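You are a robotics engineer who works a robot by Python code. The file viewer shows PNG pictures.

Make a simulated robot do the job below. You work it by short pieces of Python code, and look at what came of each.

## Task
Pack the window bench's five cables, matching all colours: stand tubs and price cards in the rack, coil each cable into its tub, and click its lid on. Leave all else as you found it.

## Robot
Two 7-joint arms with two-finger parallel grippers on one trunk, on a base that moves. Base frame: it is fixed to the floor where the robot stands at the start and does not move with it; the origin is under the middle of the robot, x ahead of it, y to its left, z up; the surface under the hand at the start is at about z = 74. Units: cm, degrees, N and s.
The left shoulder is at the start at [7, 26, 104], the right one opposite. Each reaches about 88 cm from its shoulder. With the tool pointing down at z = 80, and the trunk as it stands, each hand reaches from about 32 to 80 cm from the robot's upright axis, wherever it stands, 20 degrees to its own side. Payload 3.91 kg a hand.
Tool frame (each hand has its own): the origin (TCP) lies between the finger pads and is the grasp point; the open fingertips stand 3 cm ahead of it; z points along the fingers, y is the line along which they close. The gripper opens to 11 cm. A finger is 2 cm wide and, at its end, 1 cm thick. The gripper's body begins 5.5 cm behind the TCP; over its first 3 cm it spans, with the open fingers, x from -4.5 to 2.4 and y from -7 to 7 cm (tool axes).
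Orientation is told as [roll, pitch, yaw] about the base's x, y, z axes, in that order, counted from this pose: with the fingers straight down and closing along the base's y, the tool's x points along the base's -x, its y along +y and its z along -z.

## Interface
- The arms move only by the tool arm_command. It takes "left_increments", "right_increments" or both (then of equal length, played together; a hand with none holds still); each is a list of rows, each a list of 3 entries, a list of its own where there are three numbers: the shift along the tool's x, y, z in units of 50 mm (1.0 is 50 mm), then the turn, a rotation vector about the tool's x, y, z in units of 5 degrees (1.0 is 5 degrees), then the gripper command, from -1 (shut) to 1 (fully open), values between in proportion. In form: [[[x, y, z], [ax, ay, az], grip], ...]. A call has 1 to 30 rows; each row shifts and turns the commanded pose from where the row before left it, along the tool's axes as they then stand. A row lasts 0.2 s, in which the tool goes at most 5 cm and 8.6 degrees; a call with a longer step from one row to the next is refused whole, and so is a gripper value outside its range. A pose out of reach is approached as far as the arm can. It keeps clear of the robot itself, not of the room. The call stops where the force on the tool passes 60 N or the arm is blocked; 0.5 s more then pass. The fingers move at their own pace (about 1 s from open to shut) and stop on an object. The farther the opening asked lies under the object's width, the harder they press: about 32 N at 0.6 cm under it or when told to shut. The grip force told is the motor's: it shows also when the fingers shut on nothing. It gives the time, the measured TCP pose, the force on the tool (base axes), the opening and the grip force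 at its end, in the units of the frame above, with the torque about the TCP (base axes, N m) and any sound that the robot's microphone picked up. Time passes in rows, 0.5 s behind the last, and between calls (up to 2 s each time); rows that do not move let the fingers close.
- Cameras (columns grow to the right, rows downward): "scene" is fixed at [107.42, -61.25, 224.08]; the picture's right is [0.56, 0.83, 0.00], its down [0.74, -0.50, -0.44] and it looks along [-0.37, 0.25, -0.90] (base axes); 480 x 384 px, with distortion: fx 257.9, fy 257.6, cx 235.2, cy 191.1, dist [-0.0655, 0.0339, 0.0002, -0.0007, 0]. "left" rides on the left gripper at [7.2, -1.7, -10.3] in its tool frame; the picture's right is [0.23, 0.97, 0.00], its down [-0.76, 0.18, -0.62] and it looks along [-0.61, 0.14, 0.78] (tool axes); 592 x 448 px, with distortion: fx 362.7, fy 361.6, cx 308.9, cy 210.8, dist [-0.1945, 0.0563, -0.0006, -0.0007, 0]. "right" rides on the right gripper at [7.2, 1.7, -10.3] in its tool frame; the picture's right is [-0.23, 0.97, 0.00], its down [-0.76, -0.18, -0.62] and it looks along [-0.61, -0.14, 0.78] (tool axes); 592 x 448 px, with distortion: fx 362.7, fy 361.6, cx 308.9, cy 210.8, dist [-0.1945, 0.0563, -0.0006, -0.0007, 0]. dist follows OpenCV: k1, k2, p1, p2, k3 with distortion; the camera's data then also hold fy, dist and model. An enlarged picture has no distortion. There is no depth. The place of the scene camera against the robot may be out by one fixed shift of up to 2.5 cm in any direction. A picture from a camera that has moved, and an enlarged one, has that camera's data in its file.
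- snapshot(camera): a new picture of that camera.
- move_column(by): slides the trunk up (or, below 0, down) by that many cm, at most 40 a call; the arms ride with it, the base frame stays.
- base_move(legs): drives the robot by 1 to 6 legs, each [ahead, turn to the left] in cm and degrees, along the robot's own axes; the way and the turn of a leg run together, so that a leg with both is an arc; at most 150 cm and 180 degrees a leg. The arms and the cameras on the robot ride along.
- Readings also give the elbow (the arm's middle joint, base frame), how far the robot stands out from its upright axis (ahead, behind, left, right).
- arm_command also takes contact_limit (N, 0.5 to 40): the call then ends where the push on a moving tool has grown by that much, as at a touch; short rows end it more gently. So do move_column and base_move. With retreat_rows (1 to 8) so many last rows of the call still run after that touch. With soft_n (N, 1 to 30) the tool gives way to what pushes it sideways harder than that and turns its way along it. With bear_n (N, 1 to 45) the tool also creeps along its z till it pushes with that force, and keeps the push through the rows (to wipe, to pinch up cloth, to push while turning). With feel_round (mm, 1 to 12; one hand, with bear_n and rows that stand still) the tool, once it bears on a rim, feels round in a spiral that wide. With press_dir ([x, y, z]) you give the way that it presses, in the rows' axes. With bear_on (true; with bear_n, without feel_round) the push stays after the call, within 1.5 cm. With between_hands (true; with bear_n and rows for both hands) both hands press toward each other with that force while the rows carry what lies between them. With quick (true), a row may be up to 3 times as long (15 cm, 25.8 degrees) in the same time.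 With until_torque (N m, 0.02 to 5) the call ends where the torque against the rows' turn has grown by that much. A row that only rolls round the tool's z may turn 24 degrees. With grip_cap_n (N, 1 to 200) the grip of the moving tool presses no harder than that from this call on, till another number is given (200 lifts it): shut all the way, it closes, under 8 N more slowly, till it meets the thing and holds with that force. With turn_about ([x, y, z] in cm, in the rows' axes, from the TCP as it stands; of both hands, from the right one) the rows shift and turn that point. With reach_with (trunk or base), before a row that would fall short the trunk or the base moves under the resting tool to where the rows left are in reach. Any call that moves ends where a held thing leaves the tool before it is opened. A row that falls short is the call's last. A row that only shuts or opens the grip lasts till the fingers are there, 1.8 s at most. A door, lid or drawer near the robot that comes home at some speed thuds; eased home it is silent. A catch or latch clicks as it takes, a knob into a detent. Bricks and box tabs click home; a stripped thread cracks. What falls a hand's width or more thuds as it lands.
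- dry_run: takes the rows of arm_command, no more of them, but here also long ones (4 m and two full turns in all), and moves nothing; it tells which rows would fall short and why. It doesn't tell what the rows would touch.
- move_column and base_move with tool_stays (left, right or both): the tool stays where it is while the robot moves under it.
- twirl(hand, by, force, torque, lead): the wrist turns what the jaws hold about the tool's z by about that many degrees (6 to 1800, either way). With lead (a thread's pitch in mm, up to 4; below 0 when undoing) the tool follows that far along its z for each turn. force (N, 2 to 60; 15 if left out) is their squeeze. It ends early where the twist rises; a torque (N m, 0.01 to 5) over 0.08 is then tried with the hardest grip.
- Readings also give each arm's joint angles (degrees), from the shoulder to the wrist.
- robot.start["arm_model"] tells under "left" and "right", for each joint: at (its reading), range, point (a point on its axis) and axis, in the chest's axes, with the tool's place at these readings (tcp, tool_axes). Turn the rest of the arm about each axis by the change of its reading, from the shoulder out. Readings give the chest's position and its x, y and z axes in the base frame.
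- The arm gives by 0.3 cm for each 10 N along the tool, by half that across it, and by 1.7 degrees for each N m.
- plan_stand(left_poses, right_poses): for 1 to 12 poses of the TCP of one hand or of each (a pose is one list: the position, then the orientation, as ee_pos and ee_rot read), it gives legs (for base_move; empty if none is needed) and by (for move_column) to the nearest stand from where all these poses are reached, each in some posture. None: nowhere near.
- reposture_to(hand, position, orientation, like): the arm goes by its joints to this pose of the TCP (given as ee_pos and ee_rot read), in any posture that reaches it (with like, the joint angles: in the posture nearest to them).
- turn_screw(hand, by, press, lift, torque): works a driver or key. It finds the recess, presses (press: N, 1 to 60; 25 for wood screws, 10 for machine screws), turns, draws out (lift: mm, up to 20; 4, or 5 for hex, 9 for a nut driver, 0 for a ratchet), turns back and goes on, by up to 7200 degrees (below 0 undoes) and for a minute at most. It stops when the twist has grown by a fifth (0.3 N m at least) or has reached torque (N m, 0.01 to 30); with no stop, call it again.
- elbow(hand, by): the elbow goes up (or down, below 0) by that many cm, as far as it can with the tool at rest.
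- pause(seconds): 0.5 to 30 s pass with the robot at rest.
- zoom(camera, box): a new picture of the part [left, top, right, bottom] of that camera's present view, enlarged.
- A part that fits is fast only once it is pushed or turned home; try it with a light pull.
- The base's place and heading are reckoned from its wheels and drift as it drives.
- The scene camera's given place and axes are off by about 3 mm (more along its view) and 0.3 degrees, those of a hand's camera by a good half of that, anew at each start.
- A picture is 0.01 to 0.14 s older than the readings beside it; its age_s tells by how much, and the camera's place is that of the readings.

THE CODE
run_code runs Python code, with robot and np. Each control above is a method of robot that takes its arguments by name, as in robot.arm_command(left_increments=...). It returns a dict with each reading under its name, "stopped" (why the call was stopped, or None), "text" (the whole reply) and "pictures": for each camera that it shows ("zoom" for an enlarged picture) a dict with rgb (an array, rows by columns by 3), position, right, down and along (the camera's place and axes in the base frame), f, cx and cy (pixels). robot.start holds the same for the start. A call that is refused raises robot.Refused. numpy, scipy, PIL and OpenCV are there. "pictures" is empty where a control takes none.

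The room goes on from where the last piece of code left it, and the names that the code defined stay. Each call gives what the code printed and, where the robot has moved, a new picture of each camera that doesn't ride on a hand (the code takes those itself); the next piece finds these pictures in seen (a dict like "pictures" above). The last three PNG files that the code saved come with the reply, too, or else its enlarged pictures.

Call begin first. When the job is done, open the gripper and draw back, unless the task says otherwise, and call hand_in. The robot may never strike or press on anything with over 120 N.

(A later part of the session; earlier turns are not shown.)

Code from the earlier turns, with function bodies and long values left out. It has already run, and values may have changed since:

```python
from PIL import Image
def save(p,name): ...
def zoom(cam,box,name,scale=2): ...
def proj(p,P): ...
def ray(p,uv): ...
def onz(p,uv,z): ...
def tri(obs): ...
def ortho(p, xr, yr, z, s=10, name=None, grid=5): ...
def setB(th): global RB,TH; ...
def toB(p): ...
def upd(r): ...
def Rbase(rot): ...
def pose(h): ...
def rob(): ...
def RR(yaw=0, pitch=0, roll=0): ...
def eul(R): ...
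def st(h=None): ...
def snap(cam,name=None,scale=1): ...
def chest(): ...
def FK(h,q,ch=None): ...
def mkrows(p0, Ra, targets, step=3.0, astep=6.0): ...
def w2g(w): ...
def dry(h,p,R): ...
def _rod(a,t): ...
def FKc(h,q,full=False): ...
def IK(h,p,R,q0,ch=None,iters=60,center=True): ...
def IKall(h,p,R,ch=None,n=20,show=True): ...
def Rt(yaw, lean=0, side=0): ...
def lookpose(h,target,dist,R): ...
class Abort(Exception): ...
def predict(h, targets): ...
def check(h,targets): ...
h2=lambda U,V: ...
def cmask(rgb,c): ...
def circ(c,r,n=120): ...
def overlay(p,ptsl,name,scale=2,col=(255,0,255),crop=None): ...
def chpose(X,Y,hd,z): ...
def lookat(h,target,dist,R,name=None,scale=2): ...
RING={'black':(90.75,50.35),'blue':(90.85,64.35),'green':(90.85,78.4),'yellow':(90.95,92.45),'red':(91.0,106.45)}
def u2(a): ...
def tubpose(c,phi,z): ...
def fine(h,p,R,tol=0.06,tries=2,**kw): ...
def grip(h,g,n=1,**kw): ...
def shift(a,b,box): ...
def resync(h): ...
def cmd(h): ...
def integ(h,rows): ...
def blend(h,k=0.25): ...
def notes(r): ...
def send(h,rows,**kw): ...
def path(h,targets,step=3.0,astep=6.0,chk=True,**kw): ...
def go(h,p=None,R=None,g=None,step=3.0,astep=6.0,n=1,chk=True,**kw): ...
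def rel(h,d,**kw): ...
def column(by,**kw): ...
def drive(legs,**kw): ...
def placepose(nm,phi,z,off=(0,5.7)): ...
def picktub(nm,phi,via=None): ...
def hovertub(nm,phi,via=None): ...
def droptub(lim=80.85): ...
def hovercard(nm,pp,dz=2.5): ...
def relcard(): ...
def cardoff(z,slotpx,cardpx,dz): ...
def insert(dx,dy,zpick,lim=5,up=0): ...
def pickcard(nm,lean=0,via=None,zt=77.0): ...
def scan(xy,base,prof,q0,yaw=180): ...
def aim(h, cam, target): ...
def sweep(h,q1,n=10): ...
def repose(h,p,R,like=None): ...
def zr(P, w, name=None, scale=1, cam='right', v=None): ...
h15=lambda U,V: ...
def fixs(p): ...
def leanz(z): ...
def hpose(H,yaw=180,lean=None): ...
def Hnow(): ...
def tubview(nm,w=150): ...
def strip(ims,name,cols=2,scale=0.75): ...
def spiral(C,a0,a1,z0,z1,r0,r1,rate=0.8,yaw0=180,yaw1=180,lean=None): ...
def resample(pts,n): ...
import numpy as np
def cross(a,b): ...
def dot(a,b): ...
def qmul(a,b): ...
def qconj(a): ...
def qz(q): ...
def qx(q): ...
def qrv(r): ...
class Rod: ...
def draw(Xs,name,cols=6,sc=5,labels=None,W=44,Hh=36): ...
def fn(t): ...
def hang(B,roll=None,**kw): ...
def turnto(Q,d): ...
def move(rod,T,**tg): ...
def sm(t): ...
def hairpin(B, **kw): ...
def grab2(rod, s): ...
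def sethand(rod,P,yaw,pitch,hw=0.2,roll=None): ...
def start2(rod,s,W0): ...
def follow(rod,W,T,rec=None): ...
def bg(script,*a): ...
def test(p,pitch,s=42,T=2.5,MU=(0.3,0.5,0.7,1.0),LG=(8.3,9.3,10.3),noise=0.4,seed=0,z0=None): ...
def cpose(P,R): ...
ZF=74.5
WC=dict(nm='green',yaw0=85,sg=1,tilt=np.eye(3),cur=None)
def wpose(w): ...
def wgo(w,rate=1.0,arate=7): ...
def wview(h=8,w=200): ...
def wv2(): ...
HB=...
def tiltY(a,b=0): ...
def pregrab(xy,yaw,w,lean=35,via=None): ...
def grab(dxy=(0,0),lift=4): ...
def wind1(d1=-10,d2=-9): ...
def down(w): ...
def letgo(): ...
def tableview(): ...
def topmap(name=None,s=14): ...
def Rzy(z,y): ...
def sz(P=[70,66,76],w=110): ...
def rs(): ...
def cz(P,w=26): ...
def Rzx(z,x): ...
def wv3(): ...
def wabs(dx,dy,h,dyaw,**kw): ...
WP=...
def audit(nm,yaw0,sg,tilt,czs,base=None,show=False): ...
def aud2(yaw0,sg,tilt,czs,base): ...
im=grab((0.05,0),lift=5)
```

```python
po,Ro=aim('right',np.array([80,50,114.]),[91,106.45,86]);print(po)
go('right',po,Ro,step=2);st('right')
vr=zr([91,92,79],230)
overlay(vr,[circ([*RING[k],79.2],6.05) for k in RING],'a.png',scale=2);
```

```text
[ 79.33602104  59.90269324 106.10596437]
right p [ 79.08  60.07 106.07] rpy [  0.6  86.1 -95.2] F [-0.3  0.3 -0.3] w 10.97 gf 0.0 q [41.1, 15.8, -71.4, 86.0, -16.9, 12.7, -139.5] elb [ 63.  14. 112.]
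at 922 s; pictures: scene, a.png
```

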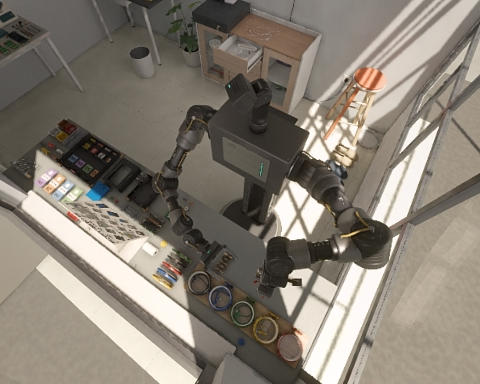

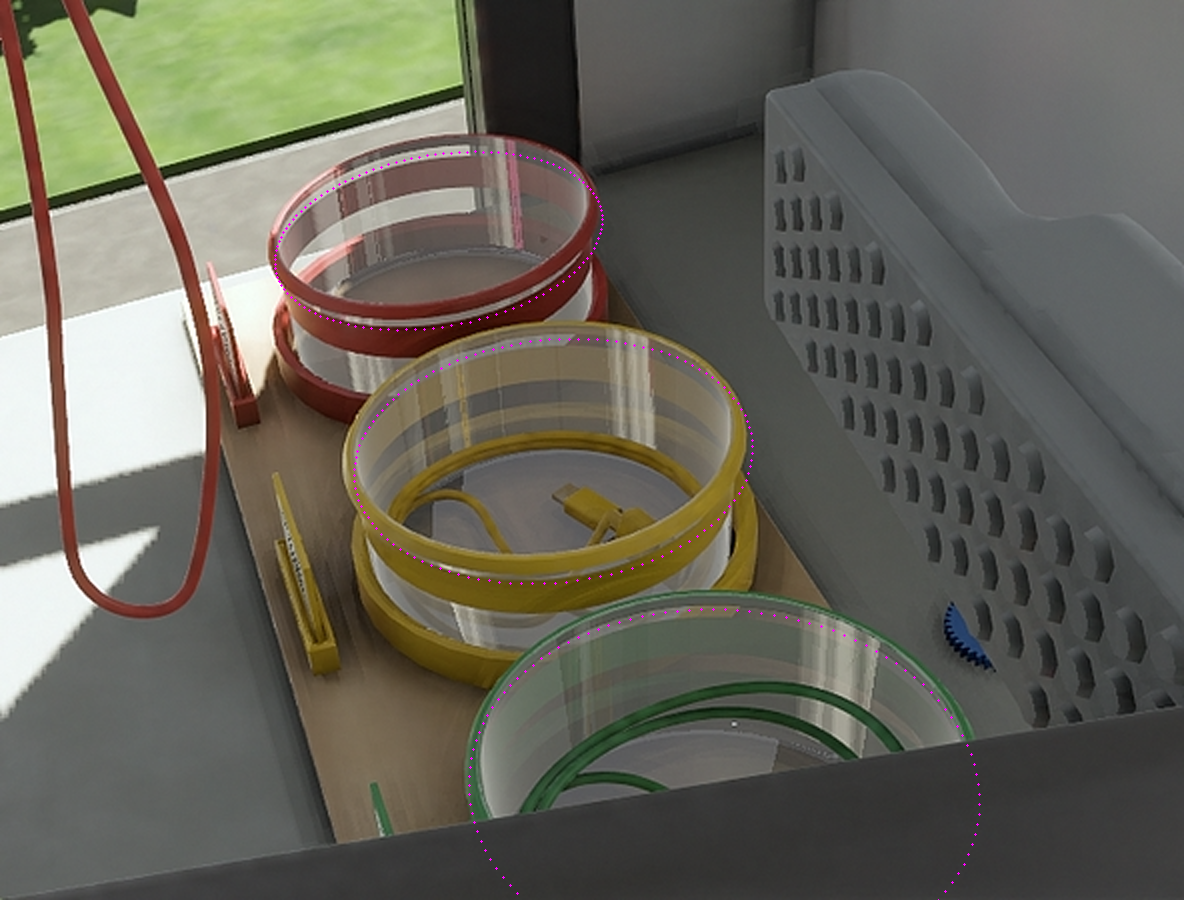

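```python
WC.update(nm='red',yaw0=382,sg=-1,tilt=tiltY(15,11));pa,Ra_=wpose(WP[0]-[0,0,1,0]);print(pa)
go('left',[86,92,128],tiltY(8,6)@Rt(330),step=1.2);st('left')
path('left',[(pa,Ra_,-1,5)],step=1.0,astep=5);WC['cur']=WP[0]-[0,0,1,0];st('left')
robot.pause(seconds=2)
Image.fromarray(wv3()).save('a.png')
```

```text
[ 93.28259521 106.83600896 125.97763024]
left p [ 86.12  92.11 128.  ] rpy [  9.7  -1.3 -29.7] F [ 0.2  0.7 -0.5] w 0.24 gf 32.1 q [129.4, 42.8, -131.0, 91.4, -78.2, 17.6, 101.3] elb [ 61.  98. 157.]
left p [ 93.03 106.89 125.97] rpy [ 10.  -15.9  21.9] F [-0.1 -0.2 -1.2] w 0.24 gf 32.2 q [119.0, 41.8, -134.9, 57.0, -72.8, 14.0, 125.3] elb [ 64.  97. 152.]
at 934 s; pictures: scene, a.png
```

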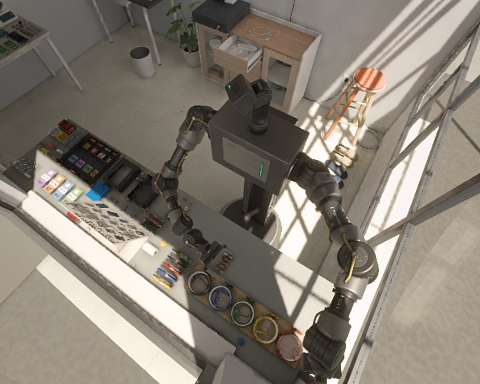

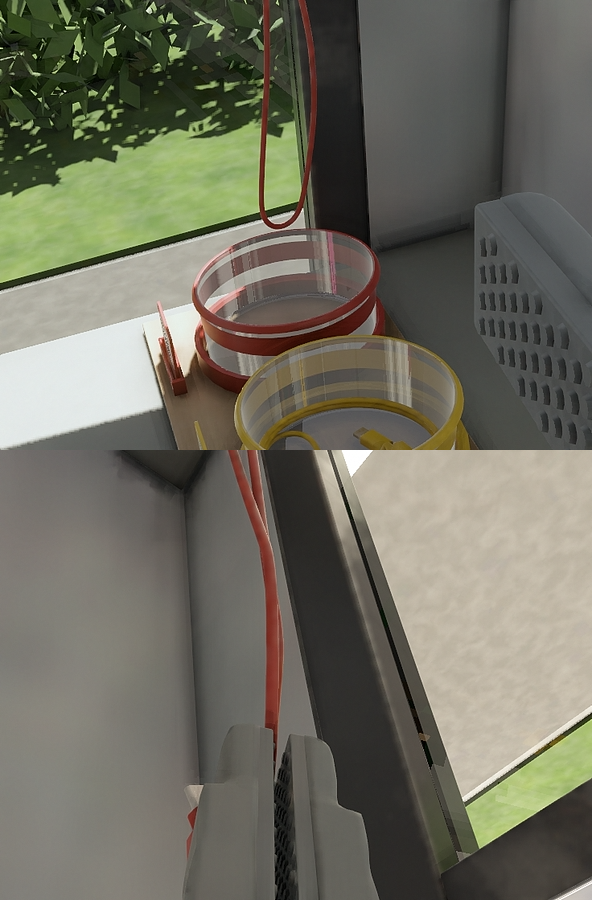

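```python
vs=fixs(zr([91,106,82],50,'a.png',1.6,cam='scene'));vr=zr([91,106,84],120,'b.png',1.3)
```

```text
at 935 s; pictures: a.png, b.png
```

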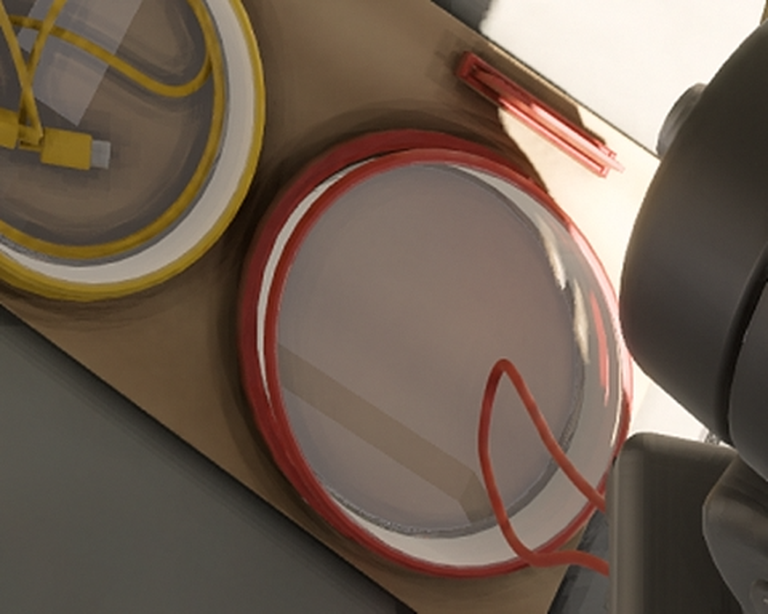

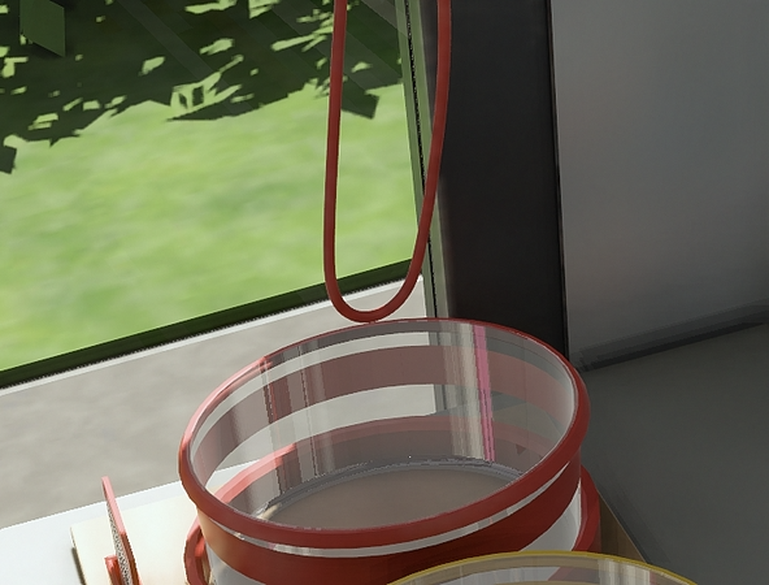

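```python
def wv4():
    c_=np.r_[RING[WC['nm']],ZF+8];a_=zr(c_,170)['rgb'];b_=zr(c_-[0,0,4],55,cam='scene')['rgb'];b_=np.array(Image.fromarray(b_).resize((592,474)))
    return np.vstack([a_,b_])
def hy():
    p_,R_=pose('left');H=p_+HB@R_.T;print('hand Xmax %.1f Ymax %.1f'%(H[:,0].max(),H[:,1].max()))
ims=[]
wgo([3.7,0.5,42,0]);ims.append(wv4())
wgo([0.5,3.5,37,2]);ims.append(wv4())
wgo([-0.5,4.5,33,3]);ims.append(wv4())
strip(ims,'a.png',3,0.9);st('left');hy()
```

```text
left p [ 90.38 101.18 109.99] rpy [ 10.6 -15.1  19.2] F [-0.9  0.  -0.5] w 0.24 gf 32.0 q [100.2, 48.7, -120.4, 75.1, -66.7, -6.0, 137.3] elb [ 64. 100. 143.]
hand Xmax 93.9 Ymax 106.3
at 942 s; pictures: scene, a.png
```

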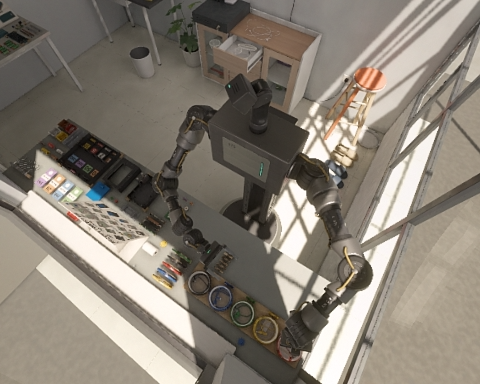

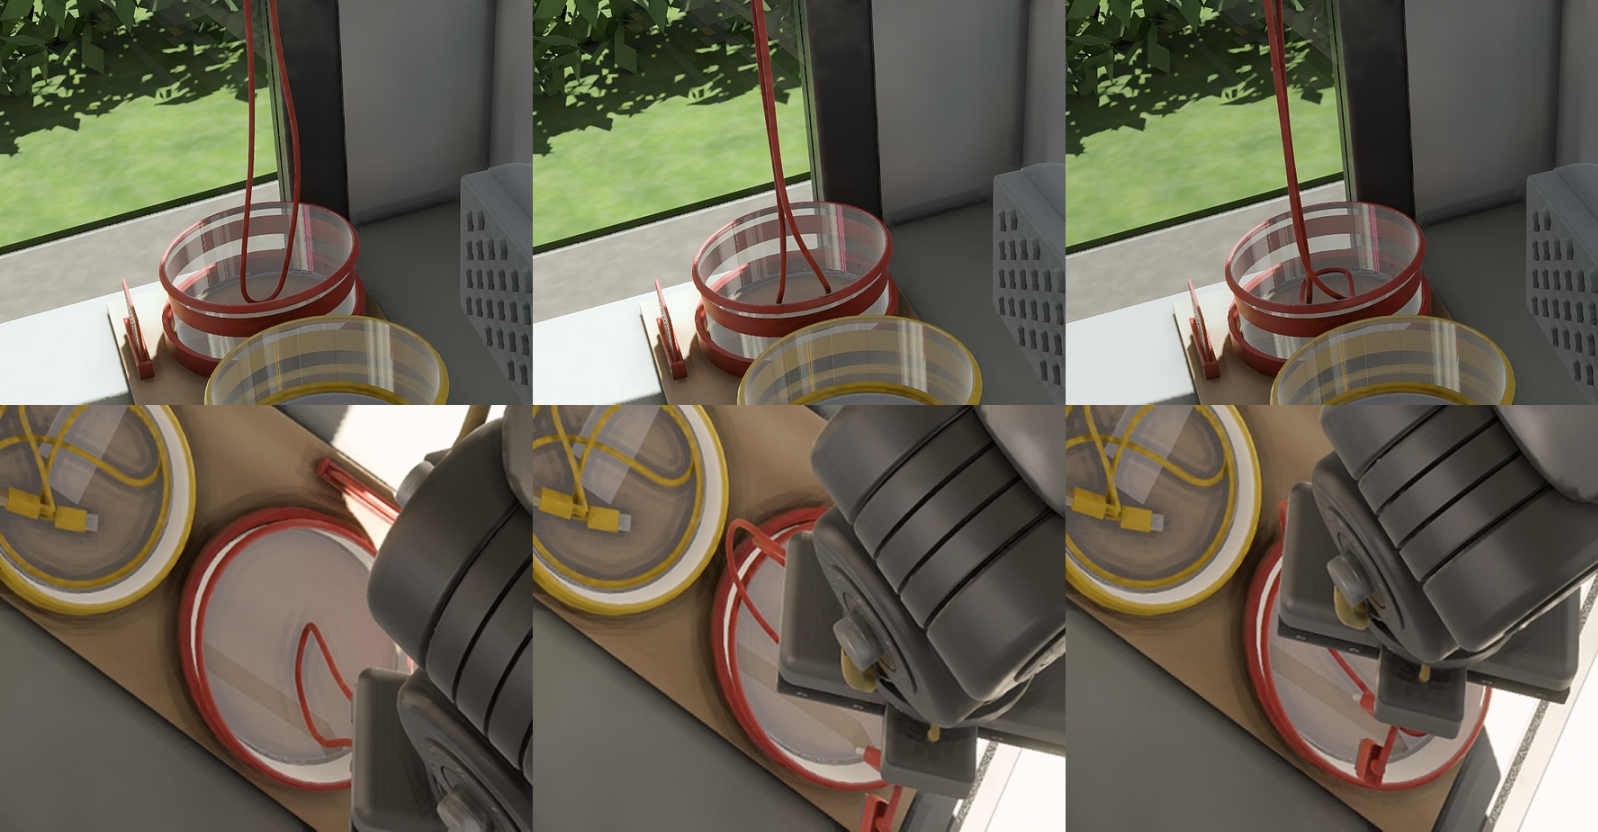

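```python
ims=[]
column(-6,tool_stays='both')
wgo([3,-1.5,29,5],rate=.8);ims.append(wv4());hy()
wgo([4.7,-2.6,25.5,15],rate=.7);ims.append(wv4());hy()
wgo([5.3,-4.5,25,50],rate=.7,arate=4);ims.append(wv4());hy()
strip(ims,'a.png',3,0.9);st('left')
```

```text
hand Xmax 95.2 Ymax 112.6
hand Xmax 97.4 Ymax 113.6
hand Xmax 100.3 Ymax 112.6
left p [ 96.51 107.57 102.36] rpy [ 18.5  -2.7 -26.9] F [-0.2 -0.2 -0.6] w 0.24 gf 32.1 q [92.4, 36.8, -125.7, 37.3, -59.8, 11.6, 71.5] elb [ 69.  95. 133.]
at 951 s; pictures: scene, a.png
```

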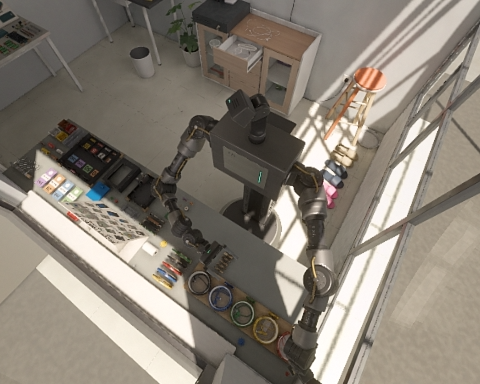

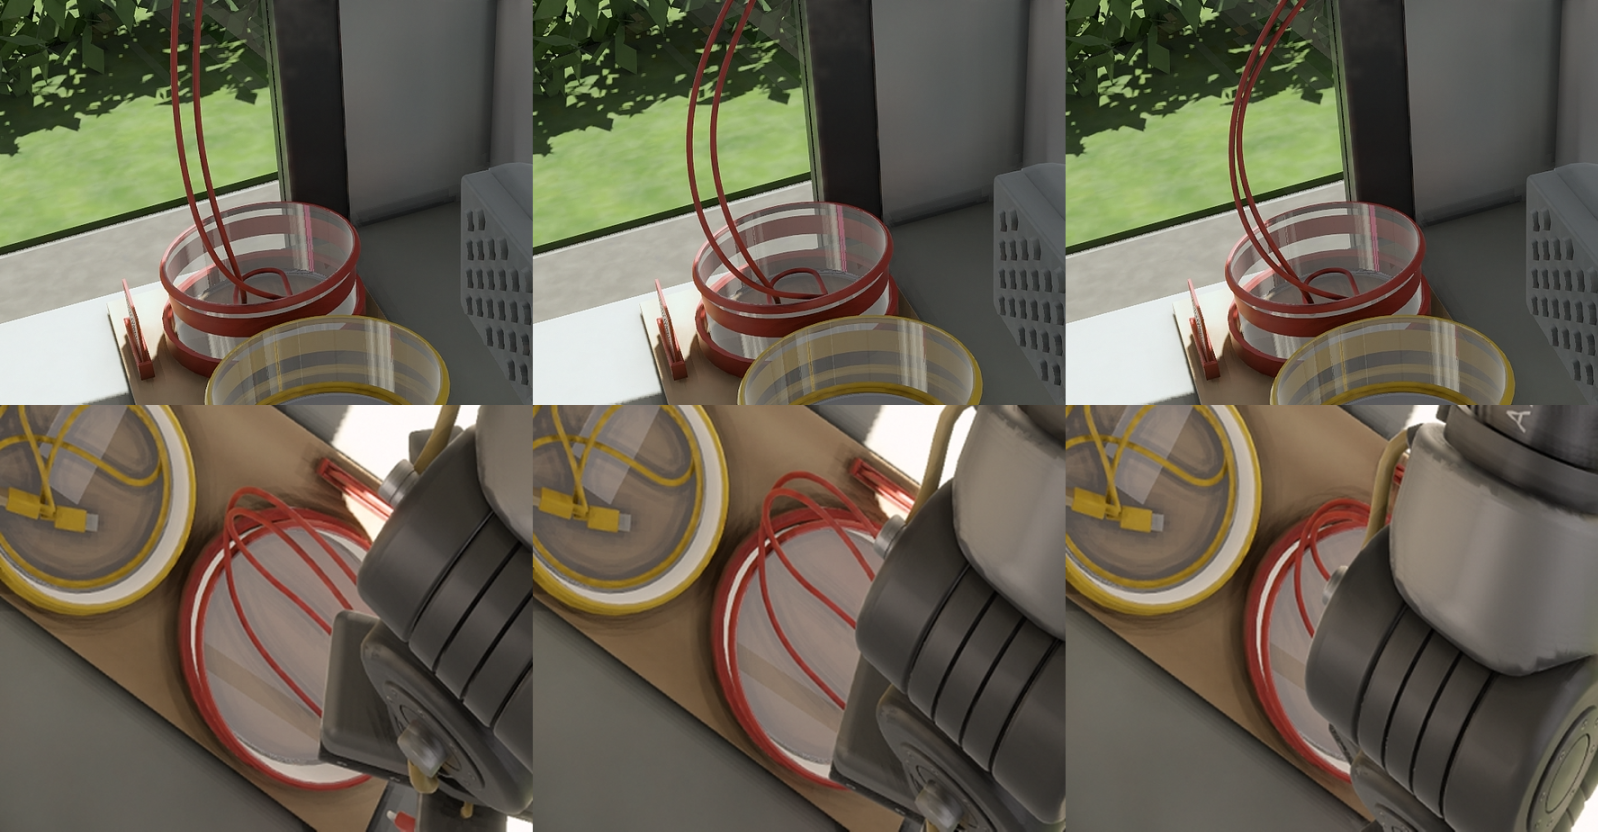

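```python
def wsafe(dx,dy,h,dyaw,ymax=114.3,**kw):
    yaw=WC['yaw0']+WC['sg']*dyaw;D=np.array([dx,dy]);w=np.array([D@u2(yaw),D@(u2(yaw+90)*WC['sg']),h,dyaw]);m=[]
    for t in np.linspace(0,1,9):
        p_,R_=wpose(WC['cur']+(w-WC['cur'])*t);H=p_+HB@R_.T;m.append([H[:,0].max(),H[:,1].max()])
    m=np.max(m,0);print('max',np.round(m,1))
    if m[1]>ymax or m[0]>107.5: raise Abort('near wall')
    wgo(w,**kw)
ims=[]
wsafe(7,0.3,23.5,90,rate=.7,arate=4);ims.append(wv4())
wsafe(8,-1,22.5,130,rate=.7,arate=4);ims.append(wv4())
column(-6,tool_stays='both')
wsafe(7,-4,20.5,170,rate=.7,arate=4);ims.append(wv4())
strip(ims,'a.png',3,0.9);st('left');zoom('left',[170,0,470,227],'b.png',1);
```

```text
max [102.6 113.9]
max [104.3 114.1]
max [105.1 113.9]
left p [ 98.25 102.27  97.91] rpy [  -6.7   17.3 -147.8] F [-0.5 -1.  -1. ] w 0.24 gf 32.2 q [94.8, 33.8, -125.0, 42.5, -62.3, 9.1, -42.6] elb [ 71.  93. 129.]
at 962 s; pictures: scene, a.png, b.png
```

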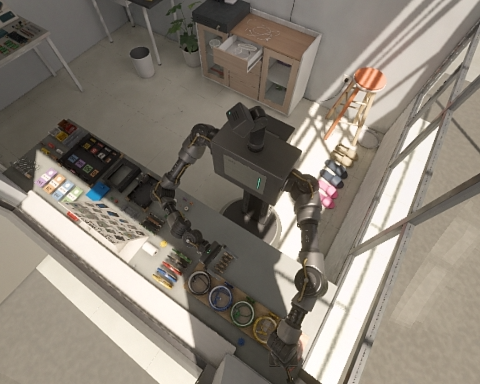

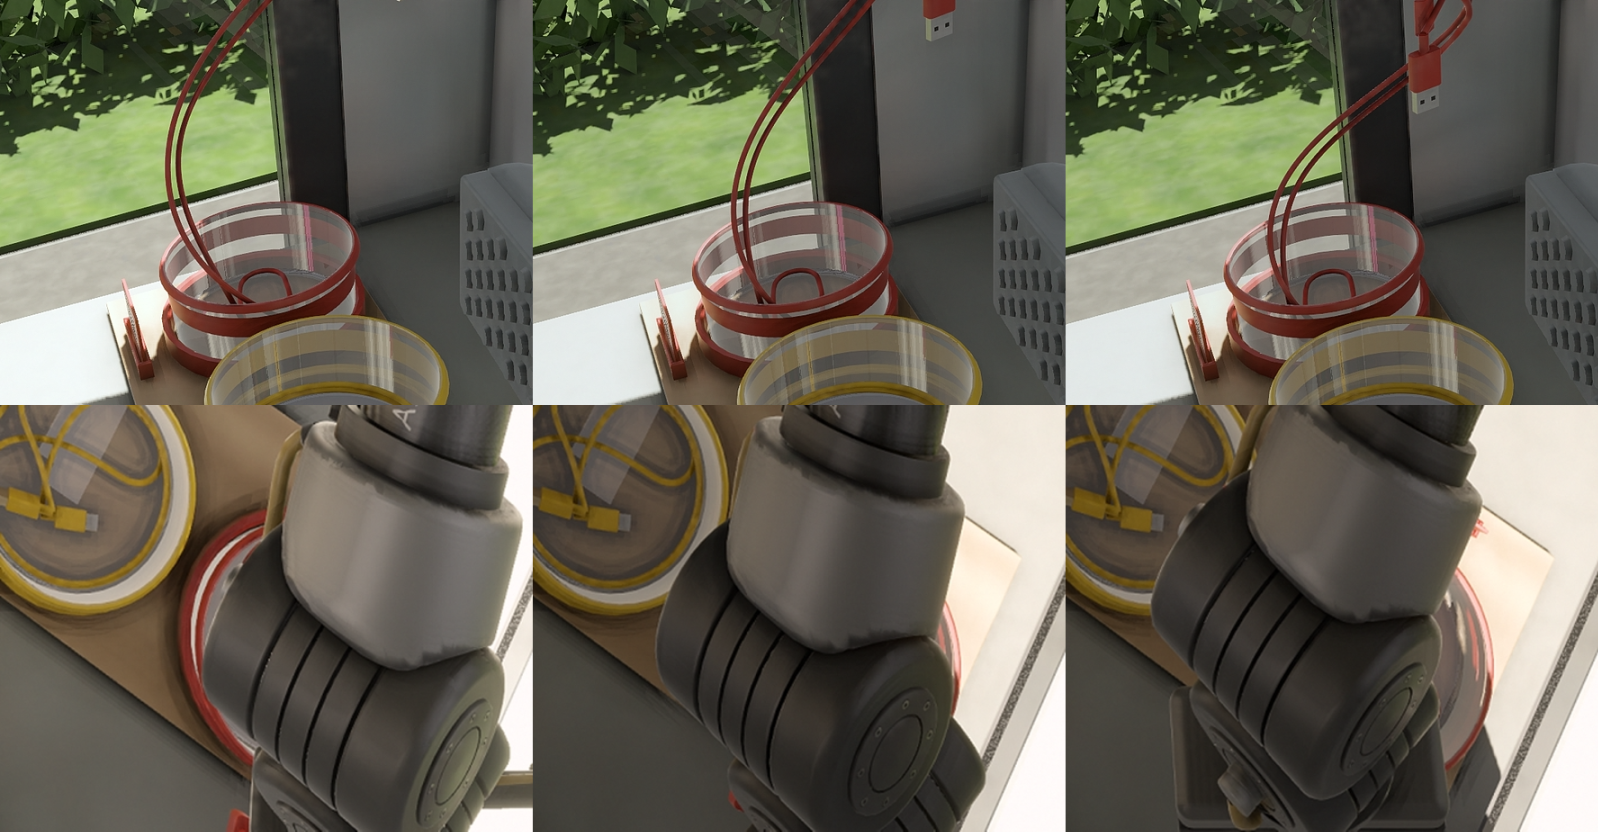

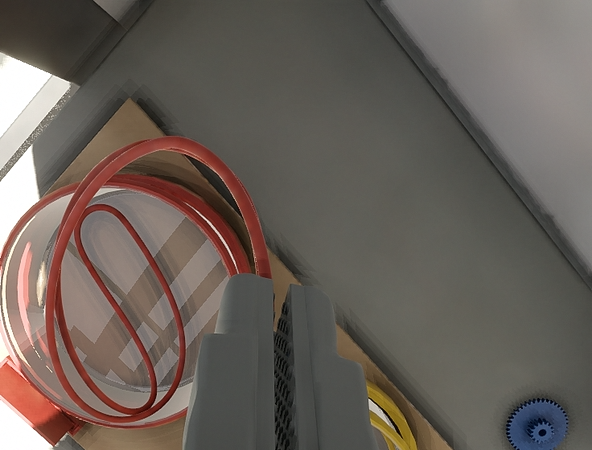

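```python
def wv5():
    c_=np.r_[RING[WC['nm']],ZF+7];a_=zr(c_,150)['rgb'];b_=robot.zoom(camera='left',box=[130,0,470,257])['pictures']['zoom']['rgb']
    return np.vstack([a_,b_])
def retilt(a_,b_):
    WC['tilt']=tiltY(a_,b_);go('left',*wpose(WC['cur']),step=0.8,astep=3)
ims=[]
wsafe(4,-6.3,18.5,210,rate=.7,arate=4);retilt(9,9);ims.append(wv5())
wsafe(0.3,-6,16,247,rate=.7,arate=4);retilt(4,7);ims.append(wv5())
wsafe(-2,-3,14,280,rate=.7,arate=4);ims.append(wv5())
strip(ims,'a.png',3,0.9);st('left');print(WC['cur'])
```

```text
max [105.3 108.4]
max [104.6 105.2]
max [100.6 106.4]
left p [ 88.94 102.24  91.47] rpy [ -7.3  -2.5 102.4] F [-1.  -0.1 -1.4] w 0.24 gf 31.9 q [94.8, 48.5, -127.1, 66.3, -55.0, 9.6, -146.1] elb [ 64. 100. 128.]
[ -2.51861942  -2.58003027  14.         280.        ]
at 972 s; pictures: scene, a.png
```

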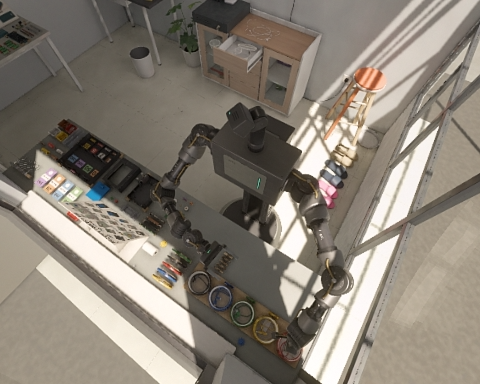

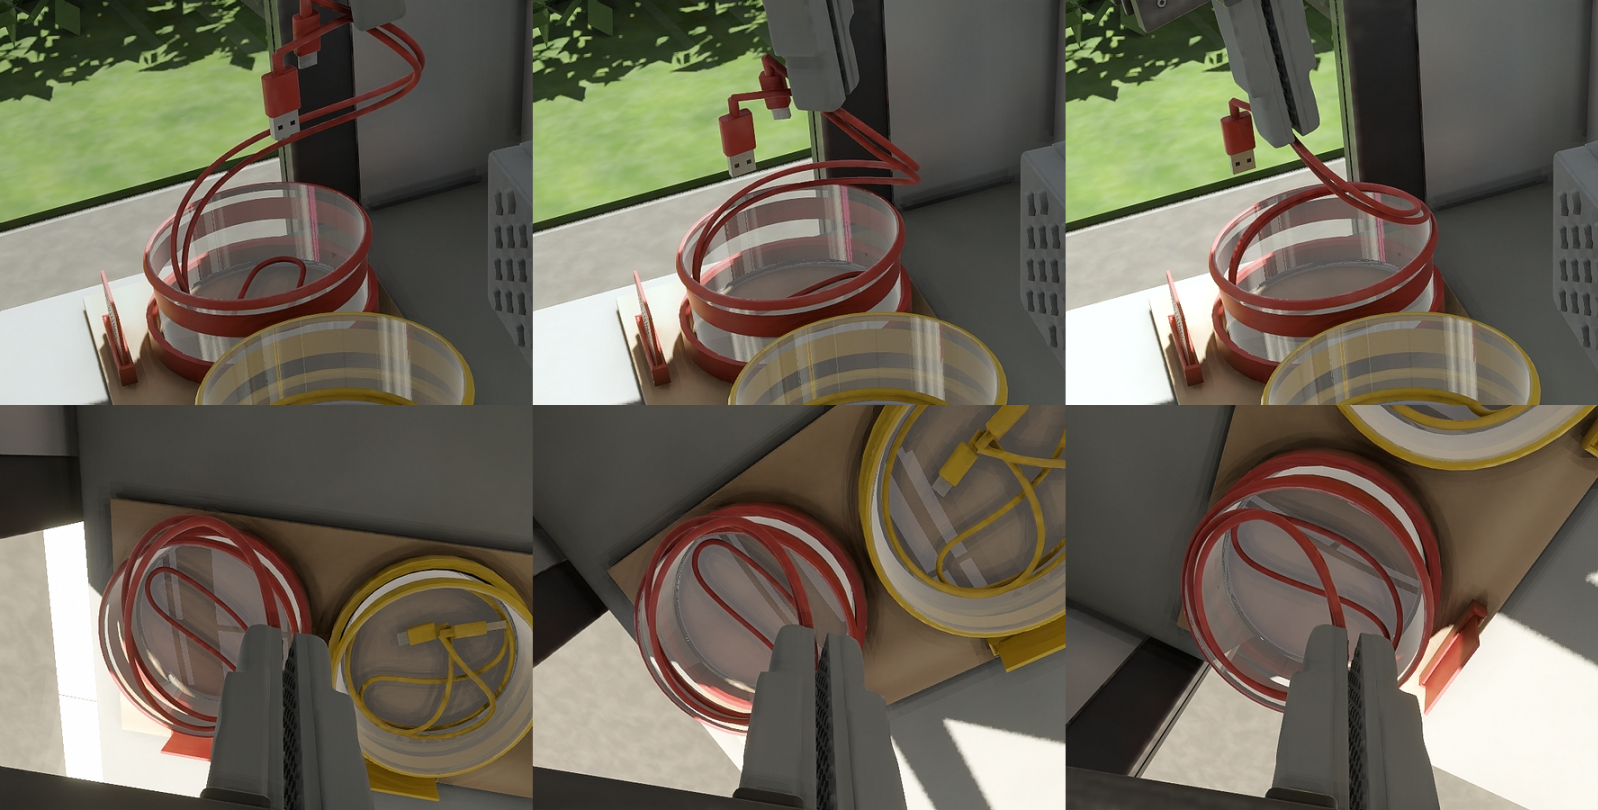

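```python
ims=[]
wgo([-2.2,-4.0,13,298],rate=.5,arate=4);ims.append(wv5())
wgo([-0.8,-3.4,10.5,299],rate=.5,arate=4);ims.append(wv5())
strip(ims,'a.png',2,1.1);st('left');hy()
```

```text
left p [ 87.07 105.08  87.74] rpy [-6.4 -4.7 83.6] F [-0.7  0.2 -0.5] w 0.24 gf 31.9 q [93.3, 49.8, -134.7, 65.6, -45.9, 11.8, -164.2] elb [ 64. 101. 127.]
hand Xmax 92.9 Ymax 109.3
at 976 s; pictures: scene, a.png
```

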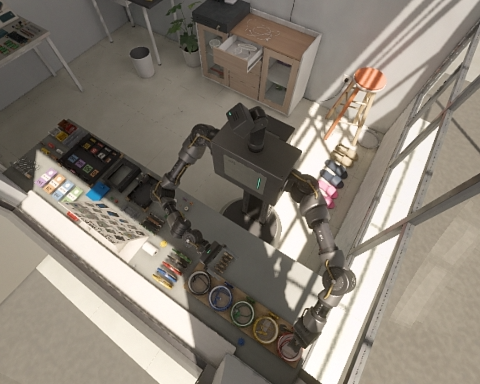

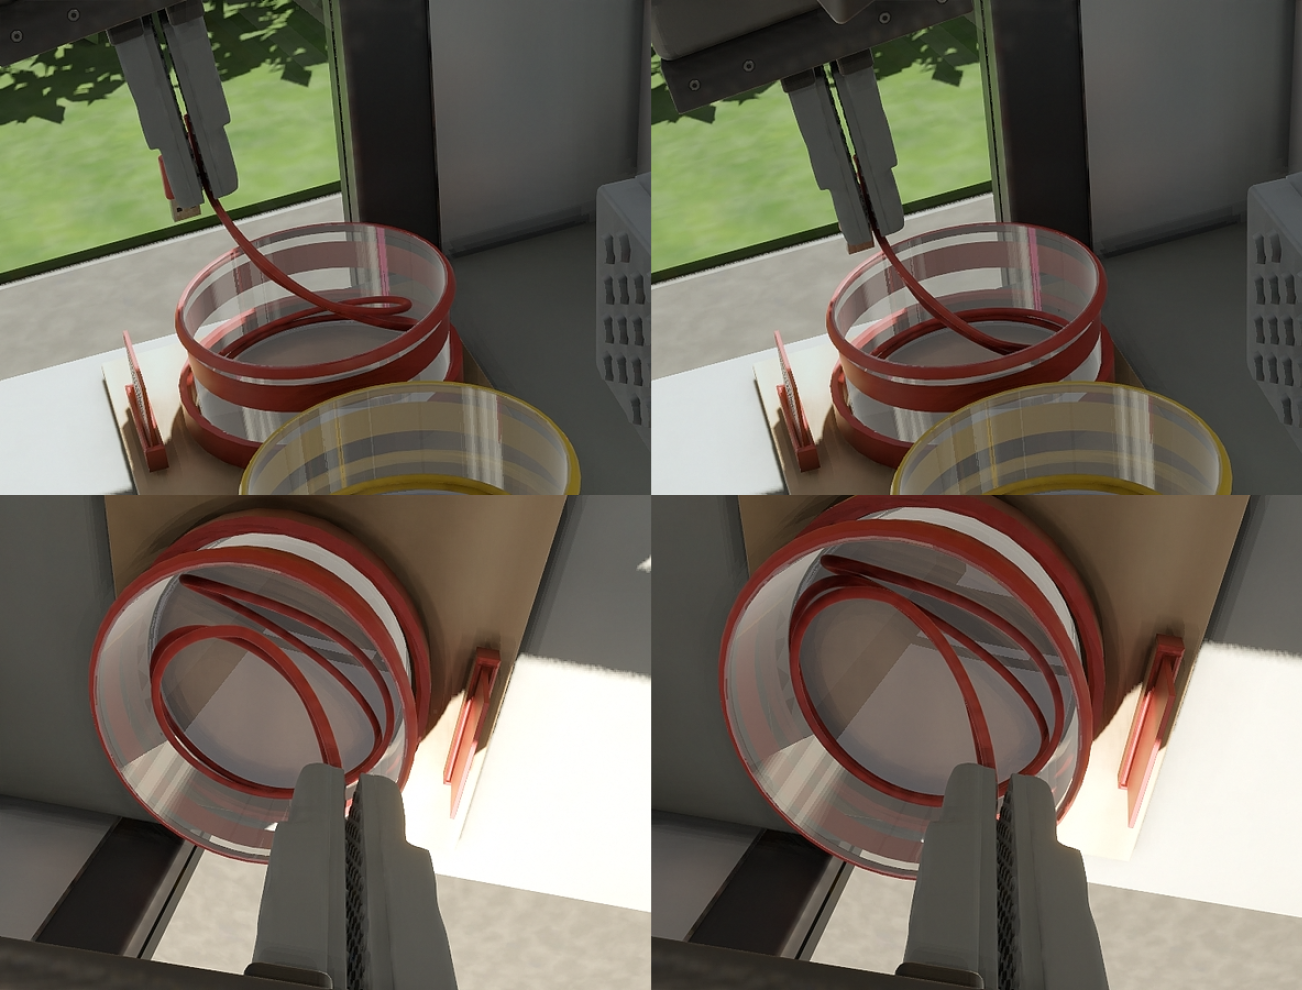

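```python
ims=[]
wgo([-1.3,-1.3,9,297],rate=.45,arate=4);ims.append(wv5())
down([-1.3,-1.2,6,297]);ims.append(wv5())
strip(ims,'a.png',2,1.1);zr([91,106,78],45,'b.png',1.2,cam='scene');
```

```text
left p [ 89.13 104.12  83.11] rpy [-6.4 -4.5 85.5] F [0.4 0.1 0.8] w 0.24 gf 31.8 q [84.6, 43.0, -133.6, 53.7, -42.0, 16.0, -162.4] elb [ 66.  98. 122.]
at 980 s; pictures: scene, a.png, b.png
```

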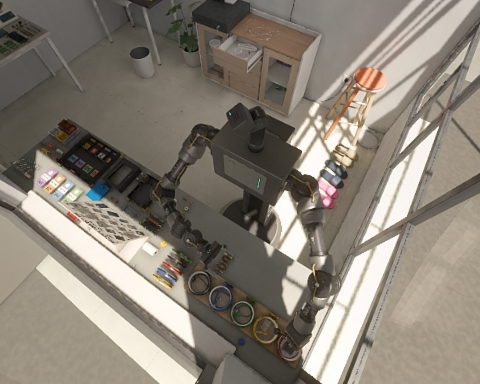

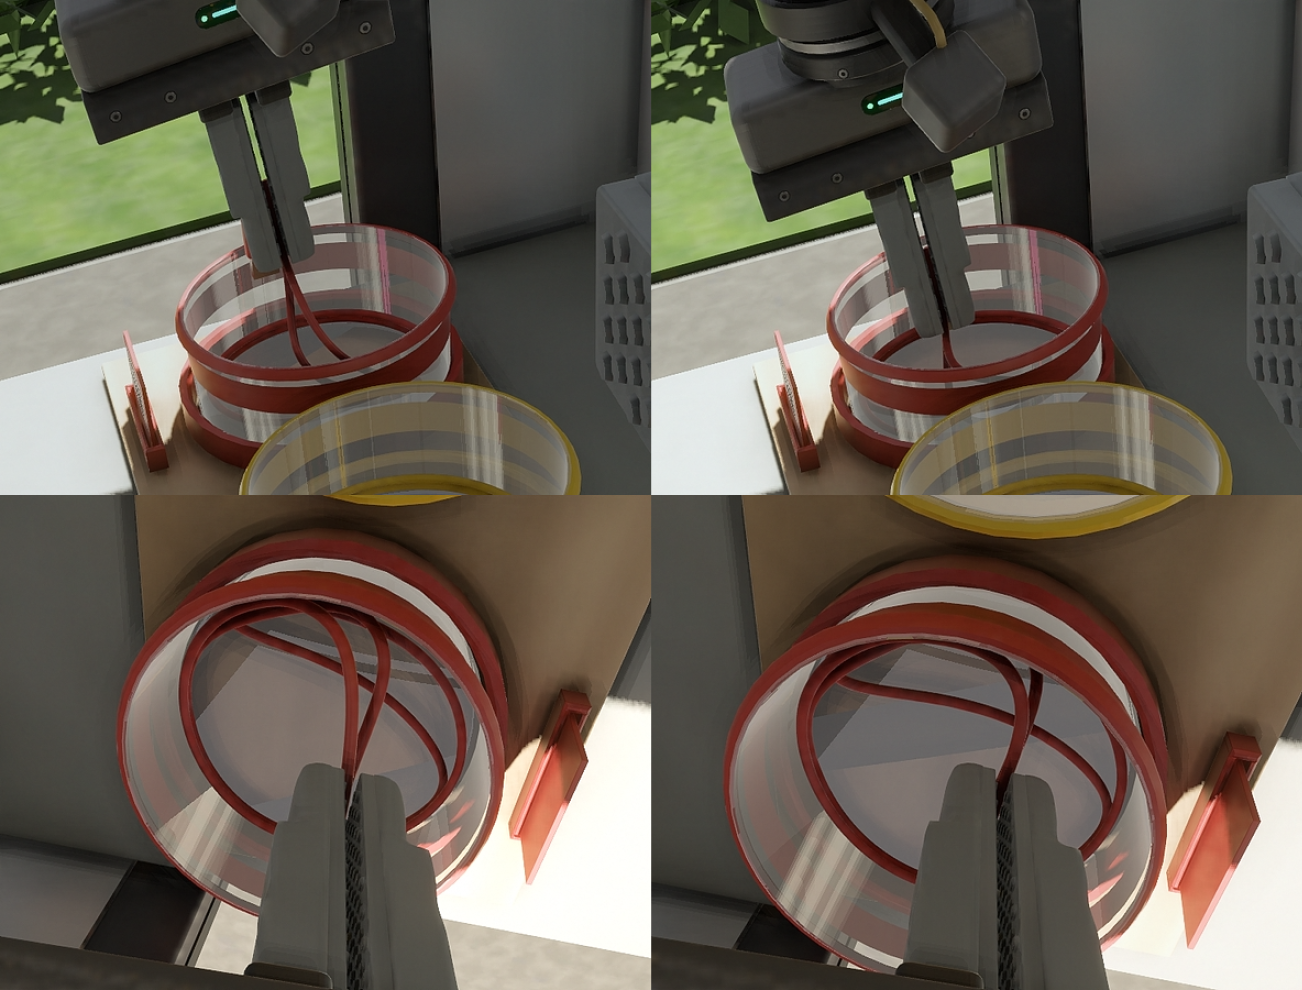

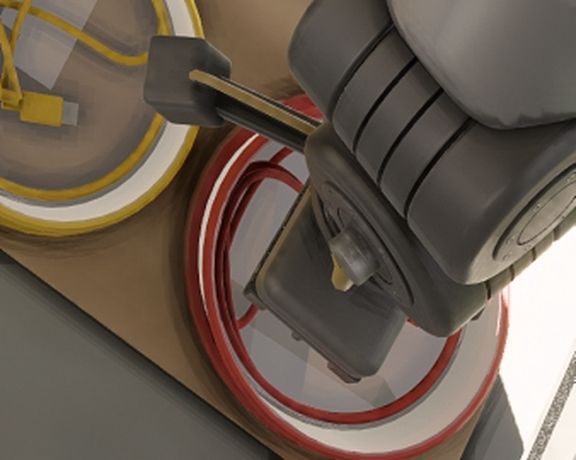

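```python
down([-1.0,-1.2,3.2,297]);ims=[wv5()]
down([-1.7,-1.3,2.2,297]);ims.append(wv5())
grip('left',w2g(1.1),n=3);rel('left',[-0.6,0,0.2],step=0.3,contact_limit=2.5);rel('left',[0,0,3.8],step=0.4);grip('left',w2g(2.0));rel('left',[-1,-2,6],step=0.8);ims.append(wv5());strip(ims,'a.png',3,0.9);st('left')
```

```text
left p [ 89.34 104.31  80.54] rpy [-6.4 -4.5 85.5] F [0.6 1.1 0.5] w 0.24 gf 32.4 q [80.0, 40.6, -133.6, 47.6, -39.1, 18.3, -162.6] elb [ 67.  97. 120.]
left p [ 89.07 103.66  79.65] rpy [-7.1 -4.6 85.6] F [0.2 1.5 1.3] w 0.24 gf 31.8 q [79.2, 41.1, -132.8, 49.4, -38.0, 16.1, -161.7] elb [ 66.  97. 120.]
left p [ 87.47 101.56  89.59] rpy [-7.1 -4.6 85.5] F [-0.2 -0.   0.3] w 2.05 gf 0.1 q [95.6, 49.5, -132.2, 71.7, -49.4, 7.8, -158.6] elb [ 64. 101. 128.]
at 991 s; pictures: scene, a.png
```

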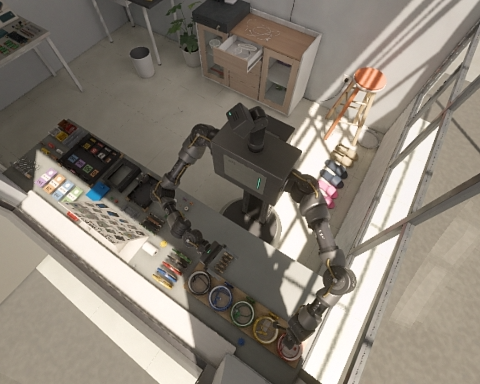

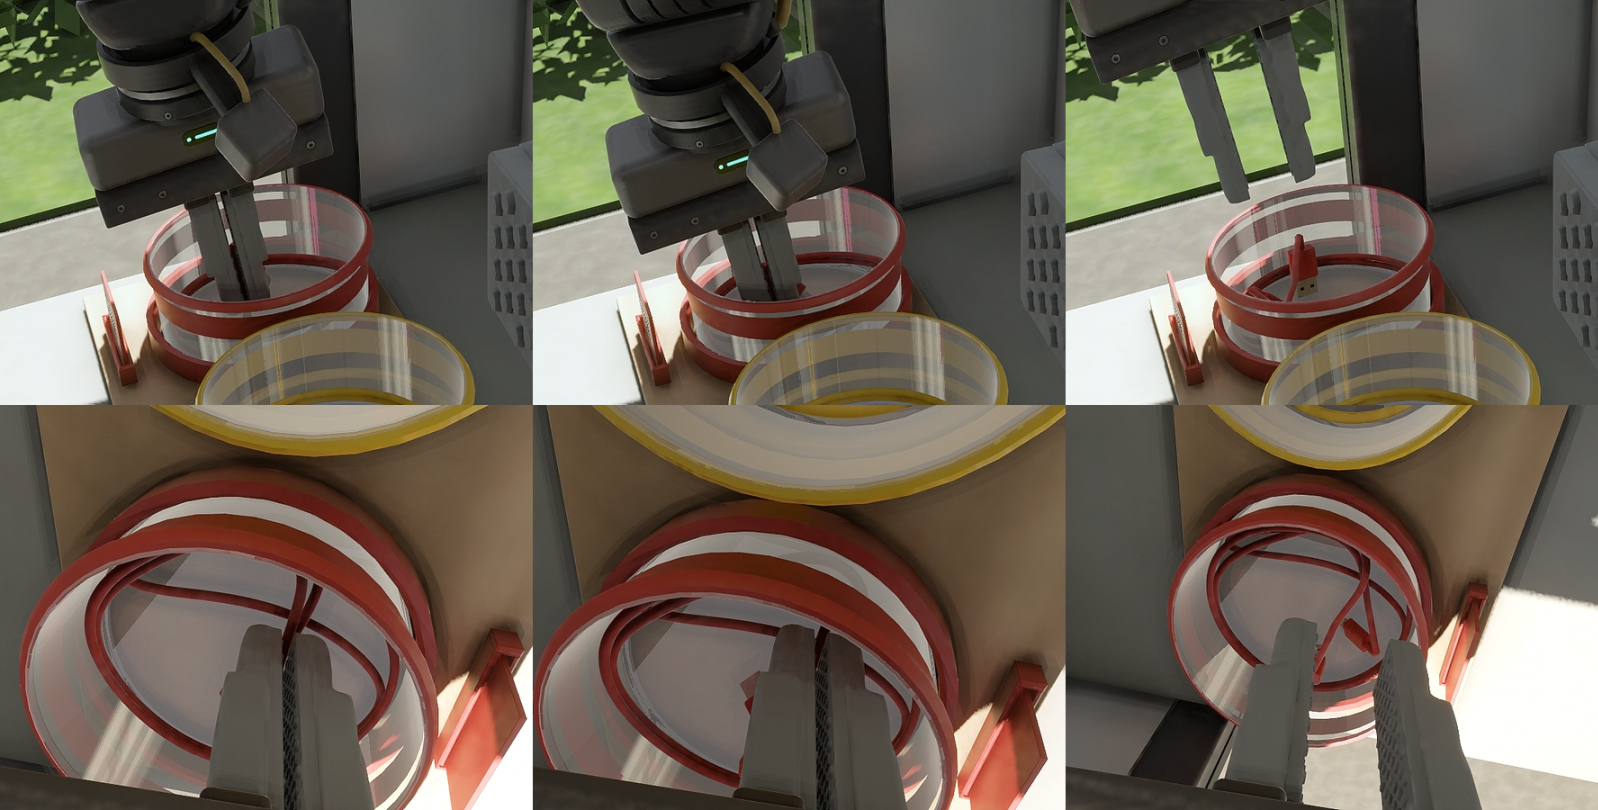

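```python
go('left',[88,98,92],Rt(130,0),w2g(6),step=1.5);st('left')
vr=zr([91,107,77],80,'a.png',1.3);vl=zr([91,107,77],200,'b.png',1.3,cam='left');vs=fixs(zr([91,107,77],30,'c.png',1.5,cam='scene'))
```

```text
left p [88.06 98.24 92.  ] rpy [  0.   -0.3 130.3] F [-0.9 -0.5 -0.1] w 6.06 gf 0.0 q [93.3, 45.3, -121.5, 64.4, -64.5, 14.1, -118.4] elb [ 66.  99. 128.]
at 993 s; pictures: scene, a.png, b.png, c.png
```

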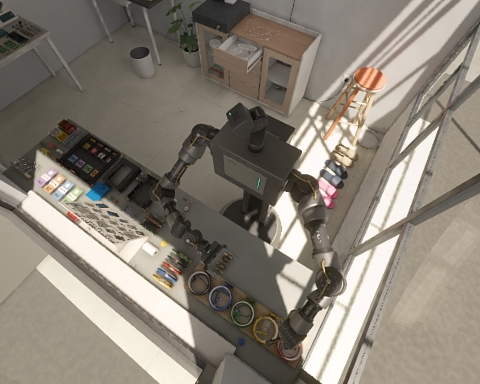

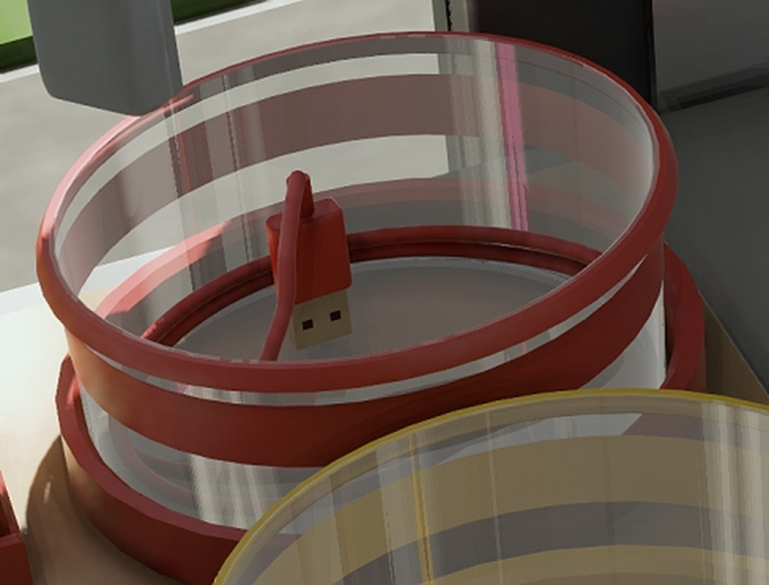

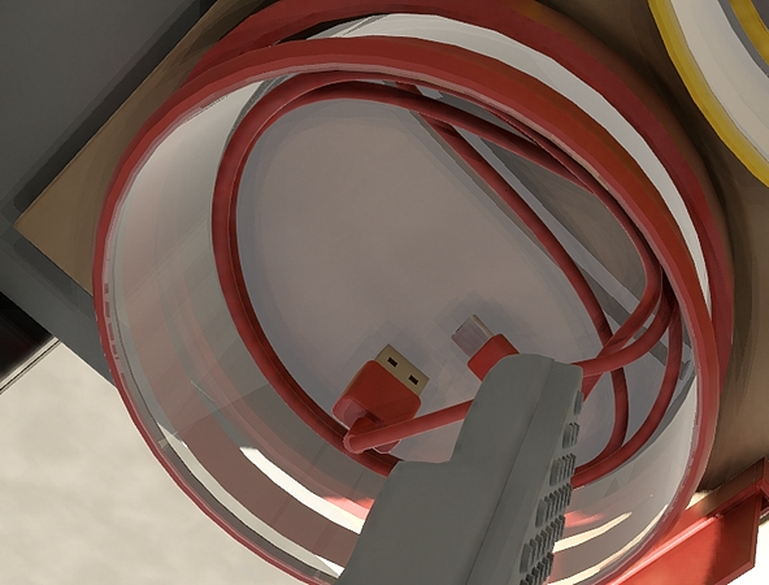

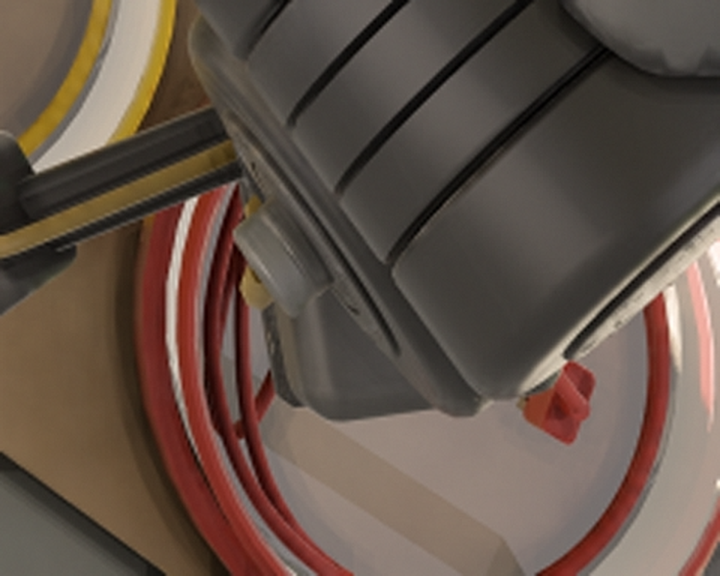

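```python
print('top',tri([(vr,np.array([298,178])/1.3),(vl,np.array([352,442])/1.3)]))
print('foot',tri([(vr,np.array([323,340])/1.3),(vl,np.array([408,361])/1.3)]))
print(onz(vl,np.array([408,361])/1.3,74.6))
overlay(vl,[circ([*RING['red'],79.2],6.05)],'b.png',scale=1.3);
```

```text
top (array([ 90.1788753 , 109.31203882,  78.77114297]), [0.1613580234890035, 0.02548674482664682])
foot (array([ 90.18669075, 108.960597  ,  75.10156736]), [0.09034123777758302, 0.08800136199569566])
[[ 90.11259154 109.2414279   74.6       ]]
at 993 s; pictures: b.png
```

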